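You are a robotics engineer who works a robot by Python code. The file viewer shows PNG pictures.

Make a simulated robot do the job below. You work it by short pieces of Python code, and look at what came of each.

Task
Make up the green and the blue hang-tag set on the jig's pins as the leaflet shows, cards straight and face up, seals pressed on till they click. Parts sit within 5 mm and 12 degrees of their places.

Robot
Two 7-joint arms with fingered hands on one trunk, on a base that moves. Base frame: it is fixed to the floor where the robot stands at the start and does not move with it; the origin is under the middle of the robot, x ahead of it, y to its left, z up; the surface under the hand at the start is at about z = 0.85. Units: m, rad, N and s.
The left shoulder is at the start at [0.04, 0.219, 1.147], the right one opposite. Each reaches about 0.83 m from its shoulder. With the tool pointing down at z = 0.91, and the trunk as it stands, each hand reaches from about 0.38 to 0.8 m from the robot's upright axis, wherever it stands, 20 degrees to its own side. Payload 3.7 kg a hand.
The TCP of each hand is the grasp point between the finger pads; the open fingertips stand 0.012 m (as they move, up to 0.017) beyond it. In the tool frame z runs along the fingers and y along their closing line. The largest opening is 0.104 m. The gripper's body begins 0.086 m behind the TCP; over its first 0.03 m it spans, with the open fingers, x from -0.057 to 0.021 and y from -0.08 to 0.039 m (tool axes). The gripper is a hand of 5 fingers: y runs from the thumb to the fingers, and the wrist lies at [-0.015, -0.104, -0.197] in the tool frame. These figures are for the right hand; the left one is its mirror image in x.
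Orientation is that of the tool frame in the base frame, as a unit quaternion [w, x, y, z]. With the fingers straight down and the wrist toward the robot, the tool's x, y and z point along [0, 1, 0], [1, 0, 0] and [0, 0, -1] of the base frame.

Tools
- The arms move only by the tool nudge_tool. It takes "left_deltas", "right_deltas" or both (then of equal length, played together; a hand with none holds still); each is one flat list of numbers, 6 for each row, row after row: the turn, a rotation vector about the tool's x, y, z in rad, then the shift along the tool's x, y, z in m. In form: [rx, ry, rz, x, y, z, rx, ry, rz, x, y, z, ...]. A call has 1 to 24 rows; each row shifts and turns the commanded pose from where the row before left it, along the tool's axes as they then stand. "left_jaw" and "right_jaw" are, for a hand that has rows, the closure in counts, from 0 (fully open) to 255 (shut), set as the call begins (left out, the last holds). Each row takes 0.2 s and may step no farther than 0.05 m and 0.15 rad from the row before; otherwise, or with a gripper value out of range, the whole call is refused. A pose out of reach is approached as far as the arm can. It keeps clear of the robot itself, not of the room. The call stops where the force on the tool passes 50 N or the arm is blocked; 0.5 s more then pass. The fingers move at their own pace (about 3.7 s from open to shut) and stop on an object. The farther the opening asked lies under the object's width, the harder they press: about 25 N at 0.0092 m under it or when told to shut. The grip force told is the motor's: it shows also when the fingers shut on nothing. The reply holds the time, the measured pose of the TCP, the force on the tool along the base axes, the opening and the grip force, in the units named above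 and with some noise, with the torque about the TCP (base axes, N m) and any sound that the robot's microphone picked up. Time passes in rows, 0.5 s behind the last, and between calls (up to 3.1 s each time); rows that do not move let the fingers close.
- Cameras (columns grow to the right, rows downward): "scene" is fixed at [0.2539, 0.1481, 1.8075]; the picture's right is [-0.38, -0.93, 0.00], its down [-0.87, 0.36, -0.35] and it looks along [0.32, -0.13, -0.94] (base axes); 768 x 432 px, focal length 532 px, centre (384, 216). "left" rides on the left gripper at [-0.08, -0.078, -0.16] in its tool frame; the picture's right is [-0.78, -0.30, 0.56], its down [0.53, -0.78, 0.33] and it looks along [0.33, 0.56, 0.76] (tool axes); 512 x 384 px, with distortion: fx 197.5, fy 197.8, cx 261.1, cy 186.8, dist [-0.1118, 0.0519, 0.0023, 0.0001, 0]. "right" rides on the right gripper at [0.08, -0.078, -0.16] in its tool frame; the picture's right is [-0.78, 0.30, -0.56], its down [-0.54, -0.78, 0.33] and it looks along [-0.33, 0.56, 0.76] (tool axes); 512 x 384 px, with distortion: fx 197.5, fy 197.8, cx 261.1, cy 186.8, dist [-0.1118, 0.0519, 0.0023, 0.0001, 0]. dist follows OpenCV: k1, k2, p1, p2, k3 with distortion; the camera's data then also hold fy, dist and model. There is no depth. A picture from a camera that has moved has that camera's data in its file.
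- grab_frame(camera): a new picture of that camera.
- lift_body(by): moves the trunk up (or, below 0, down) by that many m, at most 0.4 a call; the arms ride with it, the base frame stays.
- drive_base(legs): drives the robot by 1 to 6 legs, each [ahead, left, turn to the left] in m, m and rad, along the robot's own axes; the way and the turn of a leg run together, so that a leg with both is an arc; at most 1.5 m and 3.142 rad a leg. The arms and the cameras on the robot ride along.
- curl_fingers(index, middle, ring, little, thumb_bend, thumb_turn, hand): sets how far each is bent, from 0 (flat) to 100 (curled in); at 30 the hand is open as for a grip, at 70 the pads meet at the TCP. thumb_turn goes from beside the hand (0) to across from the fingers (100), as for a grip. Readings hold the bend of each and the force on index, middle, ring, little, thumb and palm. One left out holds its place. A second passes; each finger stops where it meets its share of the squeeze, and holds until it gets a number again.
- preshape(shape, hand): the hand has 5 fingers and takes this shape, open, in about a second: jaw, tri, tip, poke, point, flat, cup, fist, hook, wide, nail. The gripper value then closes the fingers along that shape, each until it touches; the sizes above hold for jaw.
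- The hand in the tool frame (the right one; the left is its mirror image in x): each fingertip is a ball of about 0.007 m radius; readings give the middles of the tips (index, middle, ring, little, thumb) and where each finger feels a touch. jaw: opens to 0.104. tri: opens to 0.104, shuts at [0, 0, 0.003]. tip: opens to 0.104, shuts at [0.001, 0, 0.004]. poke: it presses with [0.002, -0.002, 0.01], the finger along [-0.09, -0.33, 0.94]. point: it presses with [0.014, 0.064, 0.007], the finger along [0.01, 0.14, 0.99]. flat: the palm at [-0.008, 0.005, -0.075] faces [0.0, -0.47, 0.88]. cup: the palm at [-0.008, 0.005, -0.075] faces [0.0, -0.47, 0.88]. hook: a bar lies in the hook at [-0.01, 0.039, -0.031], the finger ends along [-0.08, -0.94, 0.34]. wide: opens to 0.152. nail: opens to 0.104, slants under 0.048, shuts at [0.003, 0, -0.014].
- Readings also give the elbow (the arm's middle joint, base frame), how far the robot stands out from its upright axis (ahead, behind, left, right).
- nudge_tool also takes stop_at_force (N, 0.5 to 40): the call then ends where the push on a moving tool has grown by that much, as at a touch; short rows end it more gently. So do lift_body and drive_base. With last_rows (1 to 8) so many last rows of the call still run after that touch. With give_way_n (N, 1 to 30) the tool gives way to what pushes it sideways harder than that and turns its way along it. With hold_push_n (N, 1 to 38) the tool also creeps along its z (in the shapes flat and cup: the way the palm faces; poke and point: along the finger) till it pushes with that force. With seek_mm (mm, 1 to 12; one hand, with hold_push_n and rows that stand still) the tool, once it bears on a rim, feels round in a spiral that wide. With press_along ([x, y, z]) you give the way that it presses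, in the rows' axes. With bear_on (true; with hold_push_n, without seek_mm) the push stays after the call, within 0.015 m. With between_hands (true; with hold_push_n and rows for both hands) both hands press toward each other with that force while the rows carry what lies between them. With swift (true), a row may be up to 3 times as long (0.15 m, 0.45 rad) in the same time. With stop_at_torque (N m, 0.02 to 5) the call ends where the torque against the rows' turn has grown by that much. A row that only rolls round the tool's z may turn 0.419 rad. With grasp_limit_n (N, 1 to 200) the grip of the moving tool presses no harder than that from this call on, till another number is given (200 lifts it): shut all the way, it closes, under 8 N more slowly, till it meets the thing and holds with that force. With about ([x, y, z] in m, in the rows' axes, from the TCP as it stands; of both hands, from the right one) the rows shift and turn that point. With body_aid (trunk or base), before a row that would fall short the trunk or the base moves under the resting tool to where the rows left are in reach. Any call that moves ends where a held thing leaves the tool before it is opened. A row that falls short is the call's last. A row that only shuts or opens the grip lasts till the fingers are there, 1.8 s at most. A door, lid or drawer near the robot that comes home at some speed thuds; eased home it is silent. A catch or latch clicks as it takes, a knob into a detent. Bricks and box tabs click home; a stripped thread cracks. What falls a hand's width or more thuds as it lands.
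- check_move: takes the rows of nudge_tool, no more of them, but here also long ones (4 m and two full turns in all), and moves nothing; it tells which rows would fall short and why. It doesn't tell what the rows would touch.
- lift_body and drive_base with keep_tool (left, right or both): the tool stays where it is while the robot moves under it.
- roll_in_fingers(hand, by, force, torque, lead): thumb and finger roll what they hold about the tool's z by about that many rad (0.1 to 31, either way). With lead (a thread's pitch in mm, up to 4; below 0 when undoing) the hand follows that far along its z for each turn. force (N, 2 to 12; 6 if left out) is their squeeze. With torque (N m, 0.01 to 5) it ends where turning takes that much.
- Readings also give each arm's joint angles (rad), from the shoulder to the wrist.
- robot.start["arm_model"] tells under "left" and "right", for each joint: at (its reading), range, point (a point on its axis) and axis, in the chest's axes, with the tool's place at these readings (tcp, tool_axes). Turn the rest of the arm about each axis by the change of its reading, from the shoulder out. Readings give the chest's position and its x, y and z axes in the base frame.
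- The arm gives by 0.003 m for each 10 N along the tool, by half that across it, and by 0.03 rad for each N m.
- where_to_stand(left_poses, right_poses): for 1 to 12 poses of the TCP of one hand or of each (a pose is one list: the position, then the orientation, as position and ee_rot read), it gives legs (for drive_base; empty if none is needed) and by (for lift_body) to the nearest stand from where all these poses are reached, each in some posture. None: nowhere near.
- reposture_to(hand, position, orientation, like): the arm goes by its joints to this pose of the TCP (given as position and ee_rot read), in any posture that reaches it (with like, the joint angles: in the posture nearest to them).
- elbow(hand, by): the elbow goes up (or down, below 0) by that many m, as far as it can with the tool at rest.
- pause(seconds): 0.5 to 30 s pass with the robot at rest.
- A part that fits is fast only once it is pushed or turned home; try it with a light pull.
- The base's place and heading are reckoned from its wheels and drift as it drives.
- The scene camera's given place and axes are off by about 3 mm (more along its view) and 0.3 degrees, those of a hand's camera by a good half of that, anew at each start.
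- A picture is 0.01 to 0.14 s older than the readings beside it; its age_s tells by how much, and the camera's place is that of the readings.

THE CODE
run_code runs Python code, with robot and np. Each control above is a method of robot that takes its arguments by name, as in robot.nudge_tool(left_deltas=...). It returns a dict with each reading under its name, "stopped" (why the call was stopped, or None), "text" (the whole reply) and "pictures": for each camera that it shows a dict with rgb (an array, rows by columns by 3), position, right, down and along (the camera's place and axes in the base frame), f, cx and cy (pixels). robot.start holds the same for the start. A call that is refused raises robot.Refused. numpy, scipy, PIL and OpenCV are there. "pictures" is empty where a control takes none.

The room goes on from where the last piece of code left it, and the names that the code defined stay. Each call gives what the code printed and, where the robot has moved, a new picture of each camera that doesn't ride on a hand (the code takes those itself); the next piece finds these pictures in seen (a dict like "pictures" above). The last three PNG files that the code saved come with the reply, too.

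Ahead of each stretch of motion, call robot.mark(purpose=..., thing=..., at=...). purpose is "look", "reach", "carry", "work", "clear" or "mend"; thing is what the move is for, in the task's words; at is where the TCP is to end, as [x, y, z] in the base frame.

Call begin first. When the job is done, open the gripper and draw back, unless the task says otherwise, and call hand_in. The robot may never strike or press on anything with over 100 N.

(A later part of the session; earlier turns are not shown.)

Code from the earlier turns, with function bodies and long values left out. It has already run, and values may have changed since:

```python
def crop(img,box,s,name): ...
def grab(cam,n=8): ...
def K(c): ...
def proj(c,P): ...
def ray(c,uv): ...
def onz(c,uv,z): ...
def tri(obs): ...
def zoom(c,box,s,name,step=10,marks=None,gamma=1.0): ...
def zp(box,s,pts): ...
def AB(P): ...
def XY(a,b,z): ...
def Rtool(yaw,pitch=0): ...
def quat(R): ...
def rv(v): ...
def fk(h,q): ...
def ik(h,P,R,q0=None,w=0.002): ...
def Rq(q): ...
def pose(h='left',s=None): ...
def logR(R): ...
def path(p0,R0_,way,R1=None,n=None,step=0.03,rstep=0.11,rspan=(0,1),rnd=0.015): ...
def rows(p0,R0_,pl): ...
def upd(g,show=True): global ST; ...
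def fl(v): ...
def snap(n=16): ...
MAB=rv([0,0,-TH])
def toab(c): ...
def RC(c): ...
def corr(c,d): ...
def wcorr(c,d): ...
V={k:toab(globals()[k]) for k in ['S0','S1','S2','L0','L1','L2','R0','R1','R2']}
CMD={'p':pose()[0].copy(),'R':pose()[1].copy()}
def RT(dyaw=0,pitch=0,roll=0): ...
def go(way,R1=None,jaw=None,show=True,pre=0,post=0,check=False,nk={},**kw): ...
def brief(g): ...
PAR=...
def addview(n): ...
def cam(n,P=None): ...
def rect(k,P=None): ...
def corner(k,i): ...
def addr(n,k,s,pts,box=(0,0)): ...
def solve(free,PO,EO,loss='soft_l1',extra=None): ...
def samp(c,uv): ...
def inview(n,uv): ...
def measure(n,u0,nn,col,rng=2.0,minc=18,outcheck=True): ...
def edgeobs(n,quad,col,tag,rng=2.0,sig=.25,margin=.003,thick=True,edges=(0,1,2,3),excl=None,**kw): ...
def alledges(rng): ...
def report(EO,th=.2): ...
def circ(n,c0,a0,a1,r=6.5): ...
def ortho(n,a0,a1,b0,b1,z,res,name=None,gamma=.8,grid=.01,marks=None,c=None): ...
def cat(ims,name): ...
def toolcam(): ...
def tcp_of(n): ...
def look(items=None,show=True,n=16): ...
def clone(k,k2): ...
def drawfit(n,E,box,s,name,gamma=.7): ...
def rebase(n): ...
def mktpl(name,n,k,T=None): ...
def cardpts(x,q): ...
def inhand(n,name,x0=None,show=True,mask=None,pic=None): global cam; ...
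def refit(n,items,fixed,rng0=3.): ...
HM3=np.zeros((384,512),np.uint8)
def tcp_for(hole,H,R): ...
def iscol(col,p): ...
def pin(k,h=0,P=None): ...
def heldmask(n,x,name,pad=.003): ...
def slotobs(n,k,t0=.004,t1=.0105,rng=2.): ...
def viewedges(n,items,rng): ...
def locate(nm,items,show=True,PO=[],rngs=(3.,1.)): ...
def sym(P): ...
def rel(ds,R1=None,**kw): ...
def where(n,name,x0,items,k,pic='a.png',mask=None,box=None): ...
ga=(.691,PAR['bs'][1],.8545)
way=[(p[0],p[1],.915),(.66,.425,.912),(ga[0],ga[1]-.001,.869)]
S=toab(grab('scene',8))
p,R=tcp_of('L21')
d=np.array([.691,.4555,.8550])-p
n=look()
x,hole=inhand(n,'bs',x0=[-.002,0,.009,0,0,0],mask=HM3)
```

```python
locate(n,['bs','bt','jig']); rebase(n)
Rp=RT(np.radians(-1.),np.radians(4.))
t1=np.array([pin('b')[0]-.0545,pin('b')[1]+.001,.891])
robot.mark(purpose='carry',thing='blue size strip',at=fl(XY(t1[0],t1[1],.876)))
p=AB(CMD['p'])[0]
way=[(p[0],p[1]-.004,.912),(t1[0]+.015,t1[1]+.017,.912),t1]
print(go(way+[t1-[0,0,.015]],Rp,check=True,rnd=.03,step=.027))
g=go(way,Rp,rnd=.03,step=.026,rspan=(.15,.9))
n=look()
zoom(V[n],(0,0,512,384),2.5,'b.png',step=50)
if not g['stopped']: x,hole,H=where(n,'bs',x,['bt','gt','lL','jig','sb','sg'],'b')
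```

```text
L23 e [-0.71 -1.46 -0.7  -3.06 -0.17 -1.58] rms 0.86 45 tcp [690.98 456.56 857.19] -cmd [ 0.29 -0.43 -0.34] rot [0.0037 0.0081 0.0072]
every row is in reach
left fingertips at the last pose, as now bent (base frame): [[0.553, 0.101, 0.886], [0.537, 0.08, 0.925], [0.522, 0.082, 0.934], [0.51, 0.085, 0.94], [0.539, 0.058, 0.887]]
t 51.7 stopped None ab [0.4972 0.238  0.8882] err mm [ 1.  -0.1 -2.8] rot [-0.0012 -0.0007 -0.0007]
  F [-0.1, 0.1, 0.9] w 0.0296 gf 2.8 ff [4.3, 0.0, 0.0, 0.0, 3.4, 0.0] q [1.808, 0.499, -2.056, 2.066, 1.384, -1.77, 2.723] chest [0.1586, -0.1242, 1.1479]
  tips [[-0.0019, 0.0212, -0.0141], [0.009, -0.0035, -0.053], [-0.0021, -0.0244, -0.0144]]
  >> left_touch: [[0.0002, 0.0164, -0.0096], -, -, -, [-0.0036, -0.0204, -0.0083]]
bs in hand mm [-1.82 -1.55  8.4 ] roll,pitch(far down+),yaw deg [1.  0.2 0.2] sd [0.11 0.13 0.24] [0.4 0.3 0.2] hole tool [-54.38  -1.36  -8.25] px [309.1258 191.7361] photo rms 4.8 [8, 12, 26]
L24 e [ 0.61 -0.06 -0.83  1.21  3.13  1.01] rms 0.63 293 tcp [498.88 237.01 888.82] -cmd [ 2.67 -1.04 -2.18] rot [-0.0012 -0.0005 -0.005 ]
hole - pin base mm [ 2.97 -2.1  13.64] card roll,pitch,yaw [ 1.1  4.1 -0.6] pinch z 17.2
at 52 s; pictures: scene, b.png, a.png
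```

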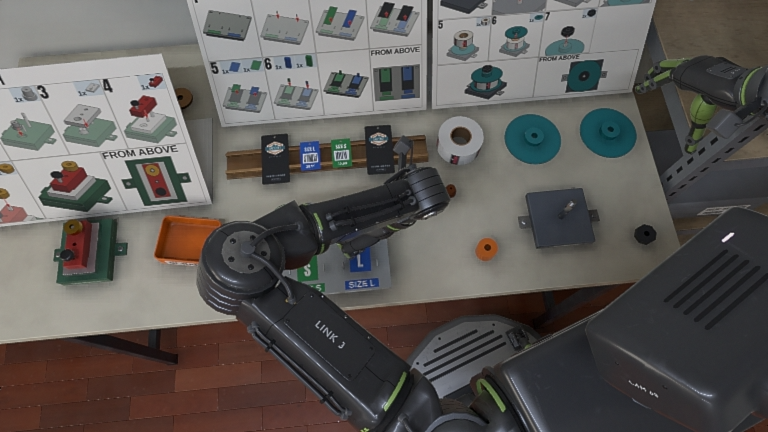

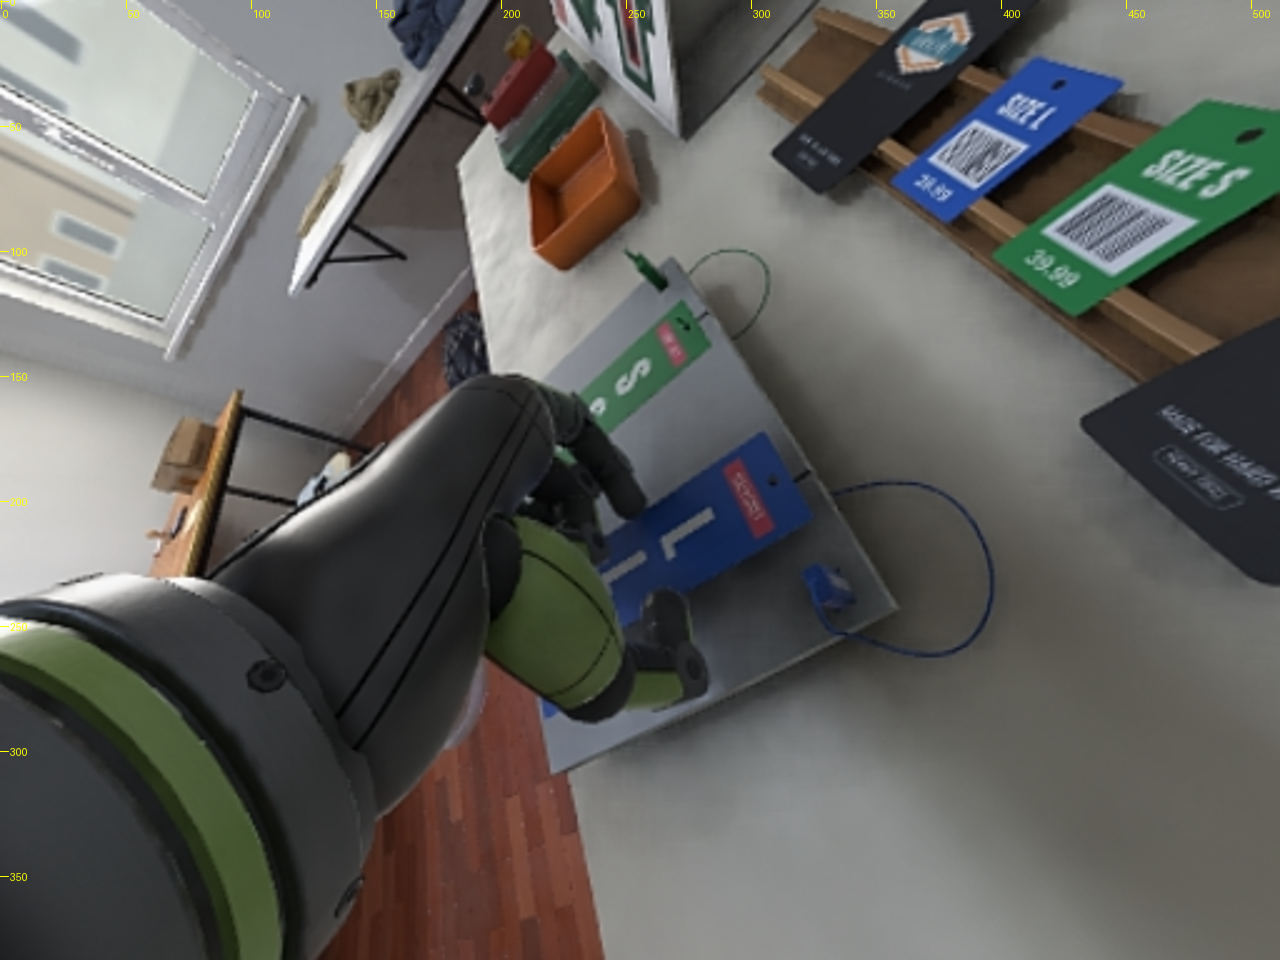

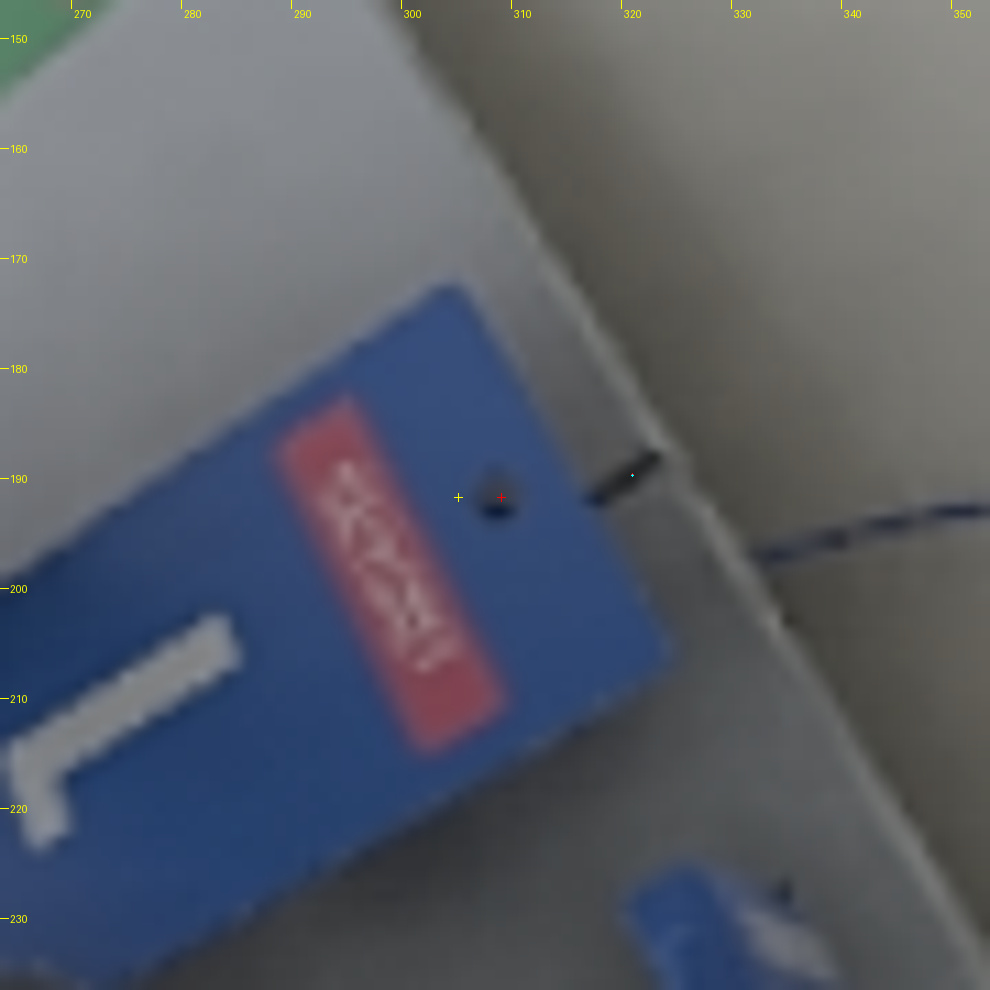

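```python
PAR['tj']=np.array([.003])
def jigedges(n,rng,edges=(0,1,2,3)):
    Q=rect('jig'); E=[]
    for e in edges:
        facing=((Q[e]+Q[(e+1)%4])/2-Q.mean(0))@(cam(n)['position']-Q[e])>0
        E+=edgeobs(n,lambda P,f=facing:rect('jig',P)-[0,0,P['tj'][0]*f],None,'jig',rng,sig=.35,thick=False,edges=[e],minc=12)
    return E
_ve=viewedges
def viewedges(n,items,rng):
    E=_ve(n,[k for k in items if k!='J'],rng)
    if 'J' in items: E+=jigedges(n,min(rng,1.5))
    return E
n='L24'
for rng in (1.5,1.):
    E=viewedges(n,['bt','gt','k2b','J','sb','sg'],rng); sd,s=solve(['e'+n,'tj'],[],E)
print(PAR['tj'],sd['tj'],PAR['e'+n]*1e3); report(E)
drawfit(n,E,(210,90,400,320),4.5,'b.png')
x,hole,H=where(n,'bs',x,['bt','gt','k2b','J','sb','sg'],'b',pic=None)
ortho(n,.53,.575,.175,.395,PAR['zj'][0],.00018,'a.png',grid=.005,marks=[tuple(q[:2]) for q in rect('jig')]+[tuple(PAR['pg']),tuple(PAR['pb']),(.5629,PAR['pg'][1]),(.5629,PAR['pb'][1])])
```

```text
[0.0101] [0.0003] [-0.0152  0.1661 -0.7065  0.5031  1.0746  0.4349]
   L24 ('gt', 2) 19 0.52 0.16
bs in hand mm [-1.82 -1.55  8.4 ] roll,pitch(far down+),yaw deg [1.  0.2 0.2] sd [0.11 0.13 0.24] [0.4 0.3 0.2] hole tool [-54.38  -1.36  -8.25] px [309.1258 191.7361] photo rms 4.8 [8, 12, 26]
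L24 e [-0.12  0.17 -0.7   0.54  0.77  0.34] rms 0.7 522 tcp [498.55 237.11 888.86] -cmd [ 2.34 -0.95 -2.14] rot [-0.0002 -0.0021 -0.0033]
hole - pin base mm [ 2.63 -2.09 13.78] card roll,pitch,yaw [ 1.1  4.  -0.7] pinch z 17.2
at 52 s; pictures: b.png, a.png
```

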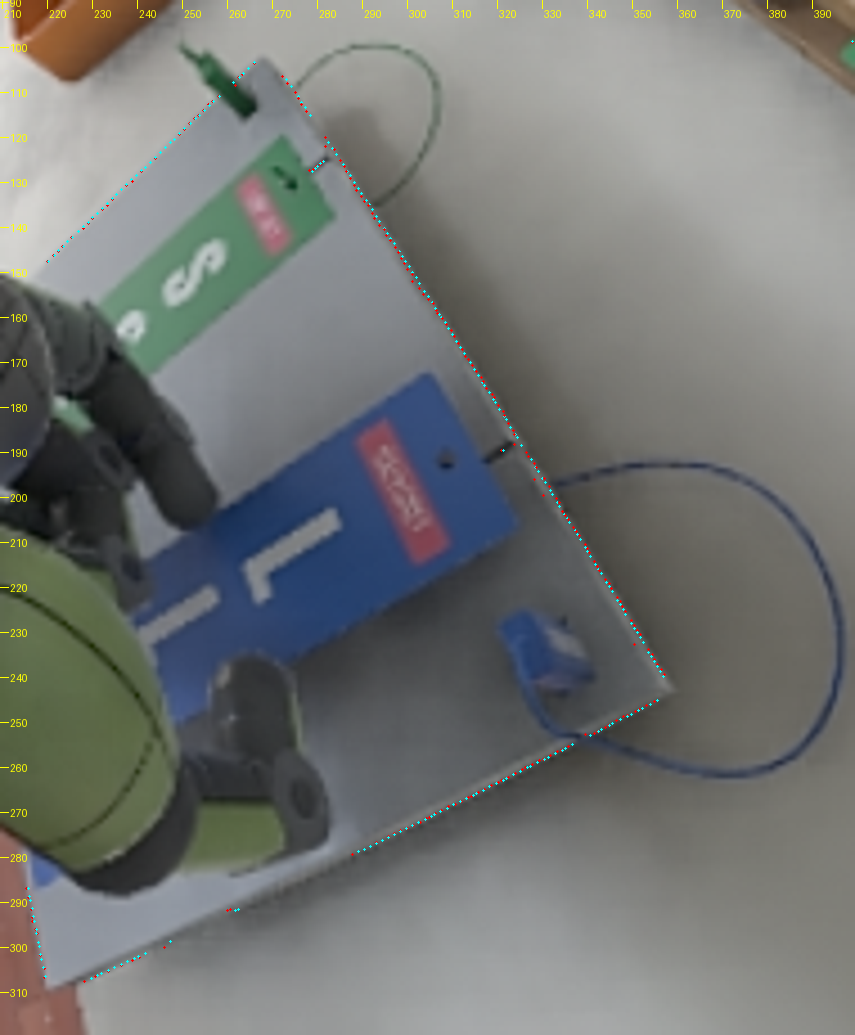

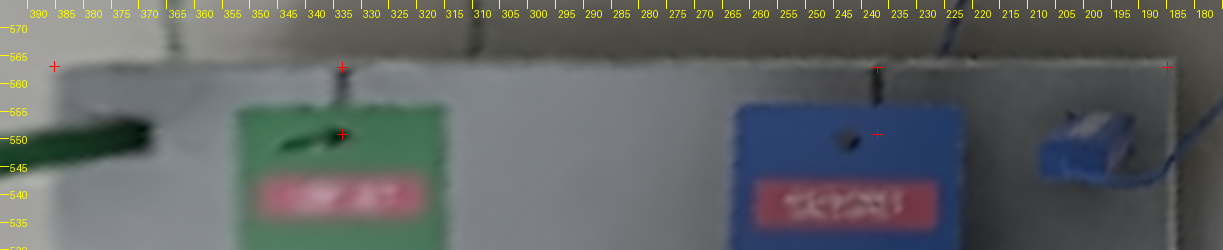

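```python
def holemove(d,hole,dyaw=0,dpitch=0,droll=0,**kw):
    """shift the hole by d (ab axes) and turn about it; dpitch + = far end down"""
    W=rv(np.radians([droll,dpitch,dyaw])); R0_=MAB@CMD['R']; R1=W@R0_
    dd=np.array(d)+R0_@hole-R1@hole
    return rel([dd],MAB.T@R1,**kw)
g=holemove([-.0025,.0020,-.0025],hole,dyaw=.6,dpitch=-2,n=2)
n=look(); x,hole,H=where(n,'bs',x,['bt','gt','k2b','J','sb','sg'],'b')
```

```text
t 52.6 stopped None ab [0.494  0.2378 0.8835] err mm [ 0.1 -1.7 -3.1] rot [-0.0003 -0.0004 -0.0026]
  F [0.1, 1.1, 0.5] w 0.0296 gf 2.9 ff [4.4, 0.1, 0.0, 0.0, 3.3, 0.0] q [1.799, 0.511, -2.063, 2.096, 1.351, -1.759, 2.773] chest [0.1585, -0.1241, 1.1479]
  tips [[-0.0019, 0.0212, -0.0141], [0.009, -0.0035, -0.053], [-0.0021, -0.0244, -0.0144]]
  >> left_touch: [[-0.0006, 0.0171, -0.0095], -, -, -, [-0.0047, -0.02, -0.0078]]
bs in hand mm [-1.88 -1.5   8.29] roll,pitch(far down+),yaw deg [0.8 0.5 0.5] sd [0.11 0.13 0.23] [0.4 0.3 0.2] hole tool [-54.31  -1.04  -7.83] px [309.0653 191.6278] photo rms 5.3 [9, 30, 23]
L25 e [-1.17 -1.   -0.27  3.01  0.77 -0.01] rms 0.78 531 tcp [495.19 237.7  884.12] -cmd [ 1.31 -1.78 -2.47] rot [ 0.0019 -0.001  -0.0045]
hole - pin base mm [-0.98 -0.51 10.47] card roll,pitch,yaw [0.7 2.4 0.3] pinch z 12.5
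at 53 s; pictures: scene, a.png
```

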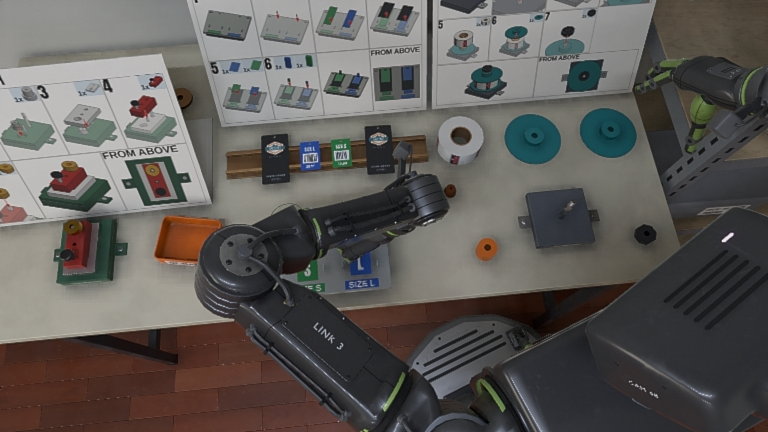

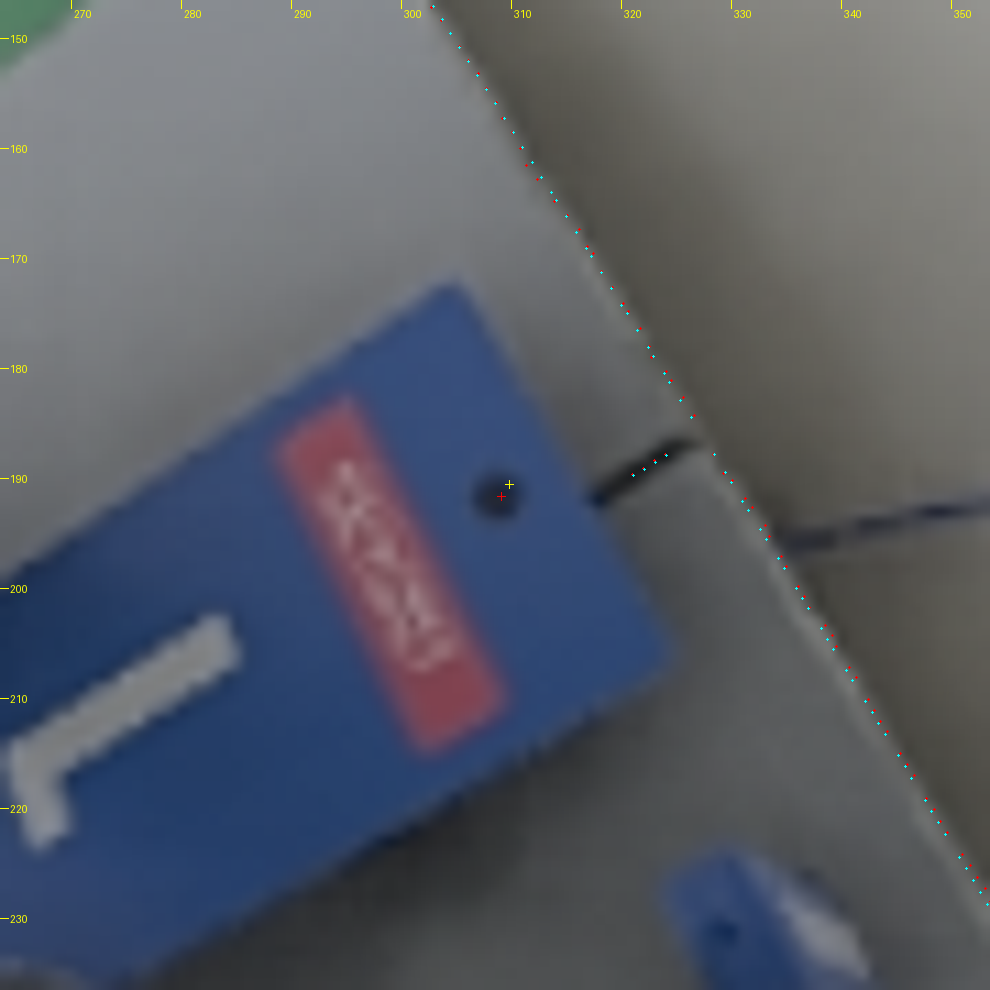

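```python
g=rel([[.0009,.0005,-.001],[0,0,-.0075]],n=4,nk=dict(stop_at_force=2.5))
n=look(); x,hole,H=where(n,'bs',x,['bt','gt','k2b','J','sb','sg'],'b')
```

```text
t 53.7 stopped None ab [0.4932 0.2389 0.8752] err mm [-1.6 -1.  -2.9] rot [-0.0003 -0.0004 -0.0026]
  F [-0.6, -0.1, 0.4] w 0.0295 gf 3.4 ff [8.5, 0.0, 0.0, 0.0, 3.0, 0.1] q [1.78, 0.508, -2.073, 2.087, 1.332, -1.749, 2.779] chest [0.1585, -0.1241, 1.1479]
  tips [[-0.0019, 0.0212, -0.0141], [0.009, -0.0035, -0.053], [-0.0021, -0.0244, -0.0144]]
  >> left_touch: [[0.0002, 0.0171, -0.0093], -, -, -, [-0.005, -0.0202, -0.008]]
bs in hand mm [-1.86 -1.73  8.12] roll,pitch(far down+),yaw deg [ 0.9 -1.4  0.5] sd [0.11 0.13 0.23] [0.4 0.3 0.2] hole tool [-54.32  -1.26  -9.51] px [308.4596 191.1987] photo rms 5.3 [13, 12, 21]
L26 e [ 0.12 -0.6  -1.36  1.24  0.49  0.87] rms 0.77 569 tcp [495.77 238.47 875.64] -cmd [ 0.99 -1.51 -2.45] rot [ 0.0033 -0.0024 -0.0042]
hole - pin base mm [-0.34  0.04  3.75] card roll,pitch,yaw [0.8 0.4 0.3] pinch z 4.0
at 54 s; pictures: scene, a.png
```

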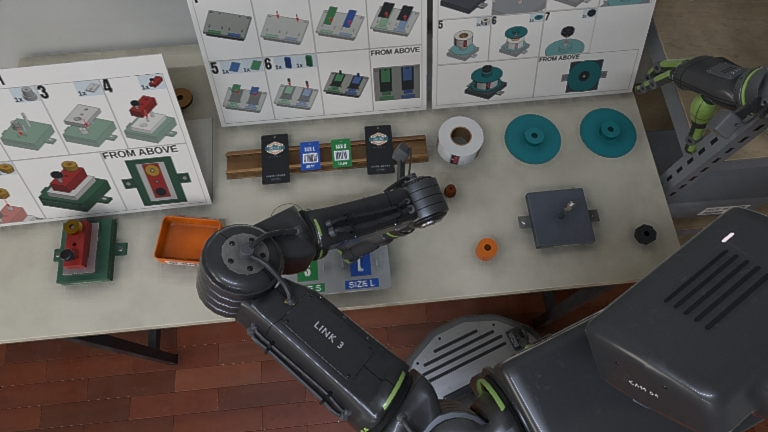

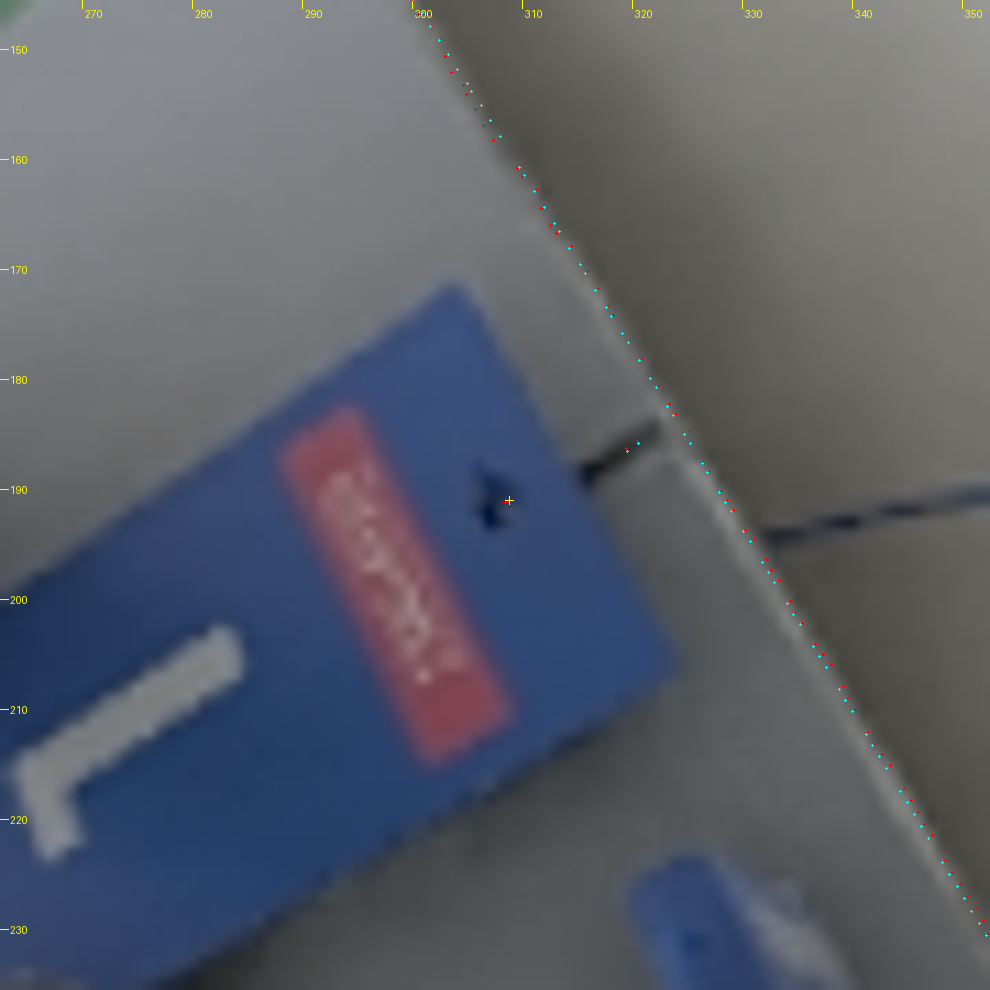

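```python
robot.mark(purpose='clear',thing='blue size strip',at=fl(CMD['p']))
g=rel([[0,0,0]],n=1,jaw=148)
n=look(); zoom(V[n],(215,110,385,290),6,'a.png',gamma=.6)
xx,hh,HH=where(n,'bs',x-[0,0,.003,0,0,0],['bt','gt','k2b','J','sb','sg'],'b',pic='b.png')
clone('k1','k1b'); V['S5']=toab(grab('scene',8))
for rng in (2.5,1.):
    E=viewedges('S5',['k1b'],rng)+viewedges('L24',['k1b'],rng+.5)+viewedges(n,['k1b'],rng+.5); solve(['k1b'],[],E)
print(PAR['k1b'],PAR['k1'])
```

```text
t 55.0 stopped None ab [0.4931 0.2391 0.8753] err mm [-1.6 -0.9 -2.8] rot [-0.0003 -0.0004 -0.0026]
  F [0.0, -0.2, 0.2] w 0.0439 gf 0.1 ff [0.0, 0.0, 0.1, 0.0, 0.0, 0.0] q [1.78, 0.51, -2.073, 2.087, 1.332, -1.751, 2.777] chest [0.1585, -0.1241, 1.1479]
  tips [[-0.0012, 0.0291, -0.0139], [0.0085, -0.0047, -0.0486], [-0.0008, -0.0298, -0.0156]]
  >> left_mean force: [-0.07, -0.13, 0.12]
  >> right_mean force: [0.02, -0.11, 0.04]
bs in hand mm [-2.18 -1.22  7.09] roll,pitch(far down+),yaw deg [ 0.4 -2.4 -0.4] sd [0.12 0.13 0.24] [0.4 0.3 0.2] hole tool [-53.97  -1.64  -9.44] px [308.3311 191.8136] photo rms 6.2 [13, 3, 18]
L27 e [ 0.06 -0.59 -1.34  1.29  0.43  1.1 ] rms 0.74 571 tcp [495.69 238.69 875.68] -cmd [ 0.9  -1.29 -2.41] rot [ 0.0031 -0.0022 -0.0048]
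hole - pin base mm [-0.78 -0.1   3.72] card roll,pitch,yaw [ 0.2 -0.5 -0.6] pinch z 4.0
[0.6886 0.3867 0.005 ] [0.6889 0.3852 0.0021]
at 55 s; pictures: scene, a.png, b.png
```

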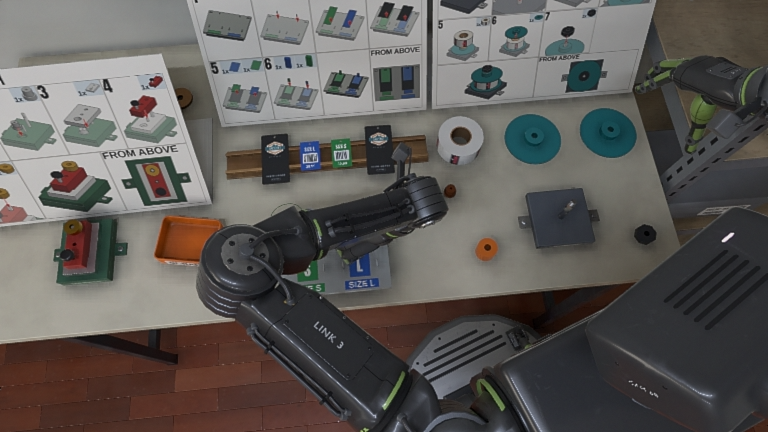

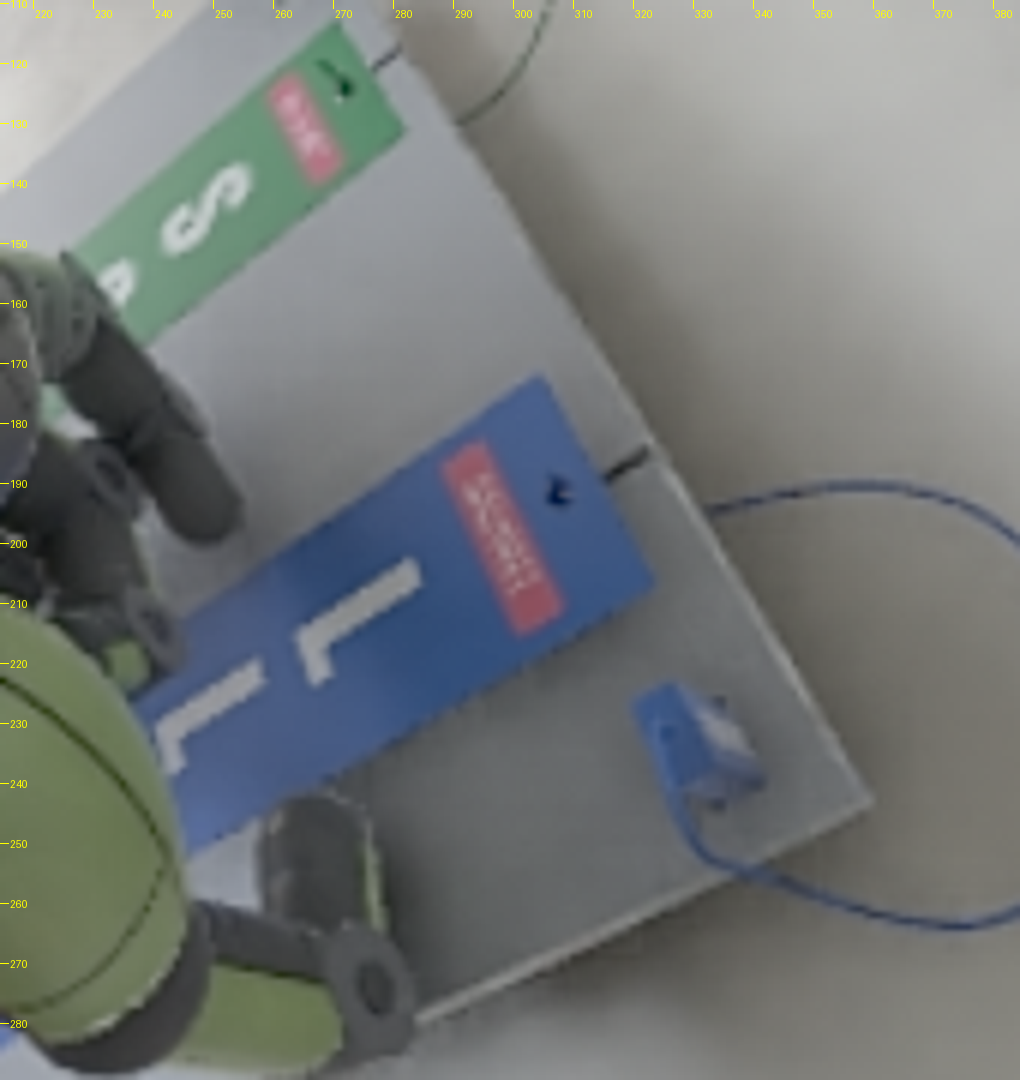

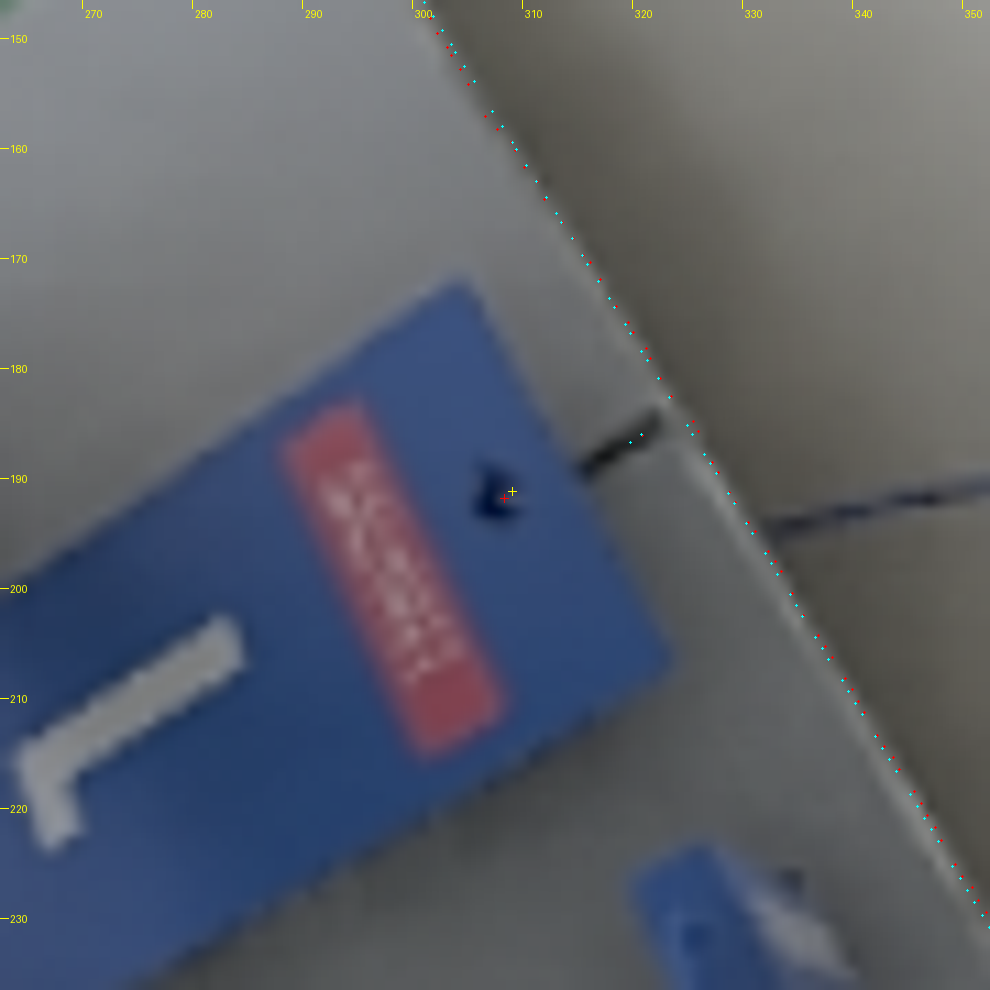

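```python
n=look(n=48)
xx,hh,HH=where(n,'bs',xx,['bt','gt','k2b','J','sb','sg'],'b',pic=None)
def stretch(n,box,s,ch=None,marks=None):
    c=dict(V[n]); a=c['f32'] if ch is None else np.repeat(c['f32'][...,ch:ch+1],3,2); sub=a[box[1]:box[3],box[0]:box[2]]
    c['rgb']=np.clip((a-sub.min())/(sub.max()-sub.min())*255,0,255).astype(np.uint8); return zoom(c,box,s,None,step=5,marks=marks)
cat([stretch(k,(295,177,321,203),15,2,marks=proj(cam(k),[pin('b'),pin('b',1)])) for k in ('L26','L27',n)],'a.png')
cat([stretch('L20',(331,147,357,173),15,1,marks=proj(cam('L20'),[pin('g'),pin('g',1)])),stretch(n,(257,109,283,135),15,1,marks=proj(cam(n),[pin('g'),pin('g',1)]))],'b.png')
zoom(V[n],(215,110,385,290),6,'c.png',gamma=.6)
```

```text
bs in hand mm [-2.19 -1.21  7.08] roll,pitch(far down+),yaw deg [ 0.4 -2.3 -0.4] sd [0.12 0.13 0.24] [0.4 0.3 0.2] hole tool [-53.96  -1.6   -9.34] px [308.3391 191.8131] photo rms 6.1 [12, 3, 17]
L28 e [ 0.06 -0.6  -1.34  1.32  0.43  1.08] rms 0.74 568 tcp [495.69 238.69 875.68] -cmd [ 0.9  -1.29 -2.41] rot [ 0.0032 -0.0022 -0.0048]
hole - pin base mm [-0.79 -0.06  3.62] card roll,pitch,yaw [ 0.3 -0.4 -0.5] pinch z 4.0
at 55 s; pictures: a.png, b.png, c.png
```

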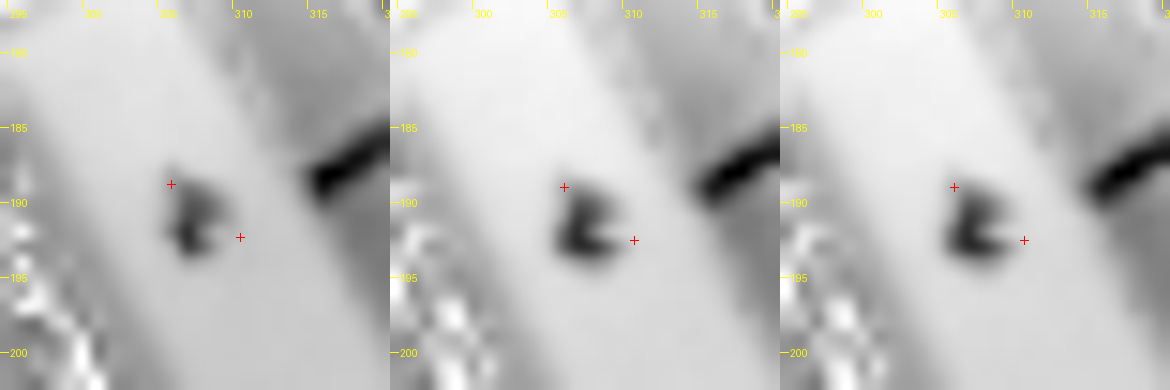

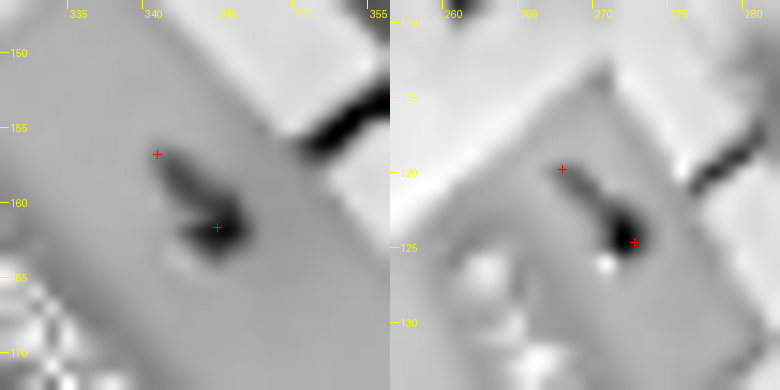

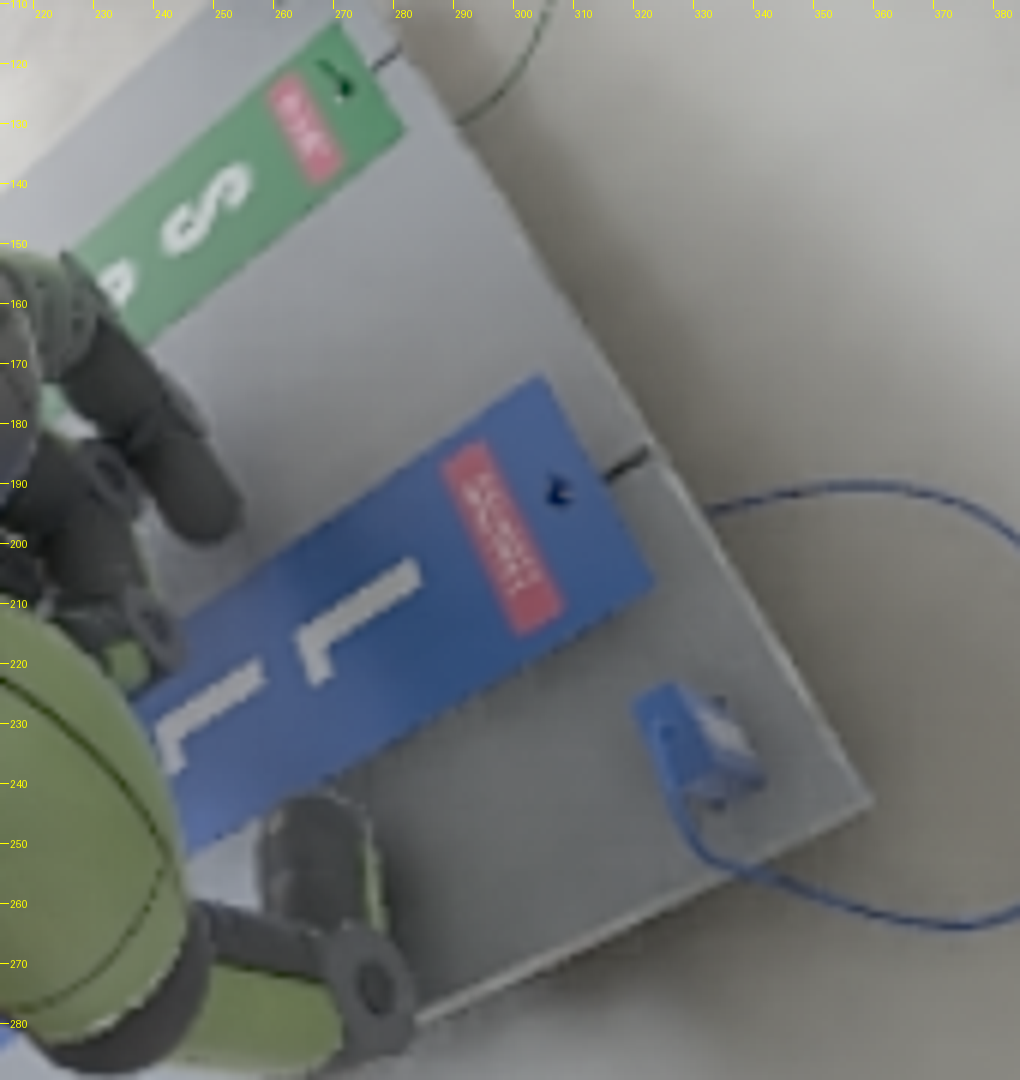

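```python
rebase(n)
k='k2b'; ga=(.691,PAR[k][1],.856); Rg=RT(PAR[k][2])
robot.mark(purpose='reach',thing='brand card for the green set',at=fl(XY(*ga)))
p=AB(CMD['p'])[0]
way=[(p[0],p[1],.917),(.665,ga[1]+.008,.912),(ga[0],ga[1],.876)]
print(go(way+[ga],Rg,check=True,rnd=.03,step=.028))
g=go(way,Rg,rnd=.03,step=.028,jaw=122)
n=look(['bt','gt','k2b'])
zoom(V[n],(0,0,512,384),2.5,'a.png',step=50)
S=toab(grab('scene',8)); V['S6']=S; zoom(S,(262,190,402,305),8,'b.png')
zoom(V[n],(205,140,355,310),7,'c.png',gamma=.6,marks=proj(toolcam(),g['left_fingertips']))
```

```text
every row is in reach
left fingertips at the last pose, as now bent (base frame): [[0.722, -0.002, 0.868], [0.702, -0.03, 0.902], [0.686, -0.028, 0.91], [0.675, -0.025, 0.916], [0.704, -0.058, 0.869]]
t 57.7 stopped None ab [0.6909 0.1802 0.8742] err mm [-0.1 -0.2 -1.8] rot [-0.0072  0.0052  0.0005]
  F [-0.5, -0.3, 0.4] w 0.0542 gf 0.0 ff [0.0, 0.0, 0.1, 0.1, 0.0, 0.1] q [1.662, 0.03, -1.997, 1.175, 1.349, -1.67, 2.339] chest [0.16, -0.1252, 1.1453]
  tips [[0.0003, 0.034, -0.0094], [0.0089, -0.004, -0.0473], [0.0, -0.0353, -0.0101]]
L29 e [ 0.59 -0.64  0.13 -0.37 -0.53  1.21] rms 0.53 128 tcp [690.55 179.57 874.46] -cmd [-0.45 -0.8  -1.54] rot [-0.0071  0.0026 -0.0002]
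at 58 s; pictures: scene, a.png, b.png, c.png
```

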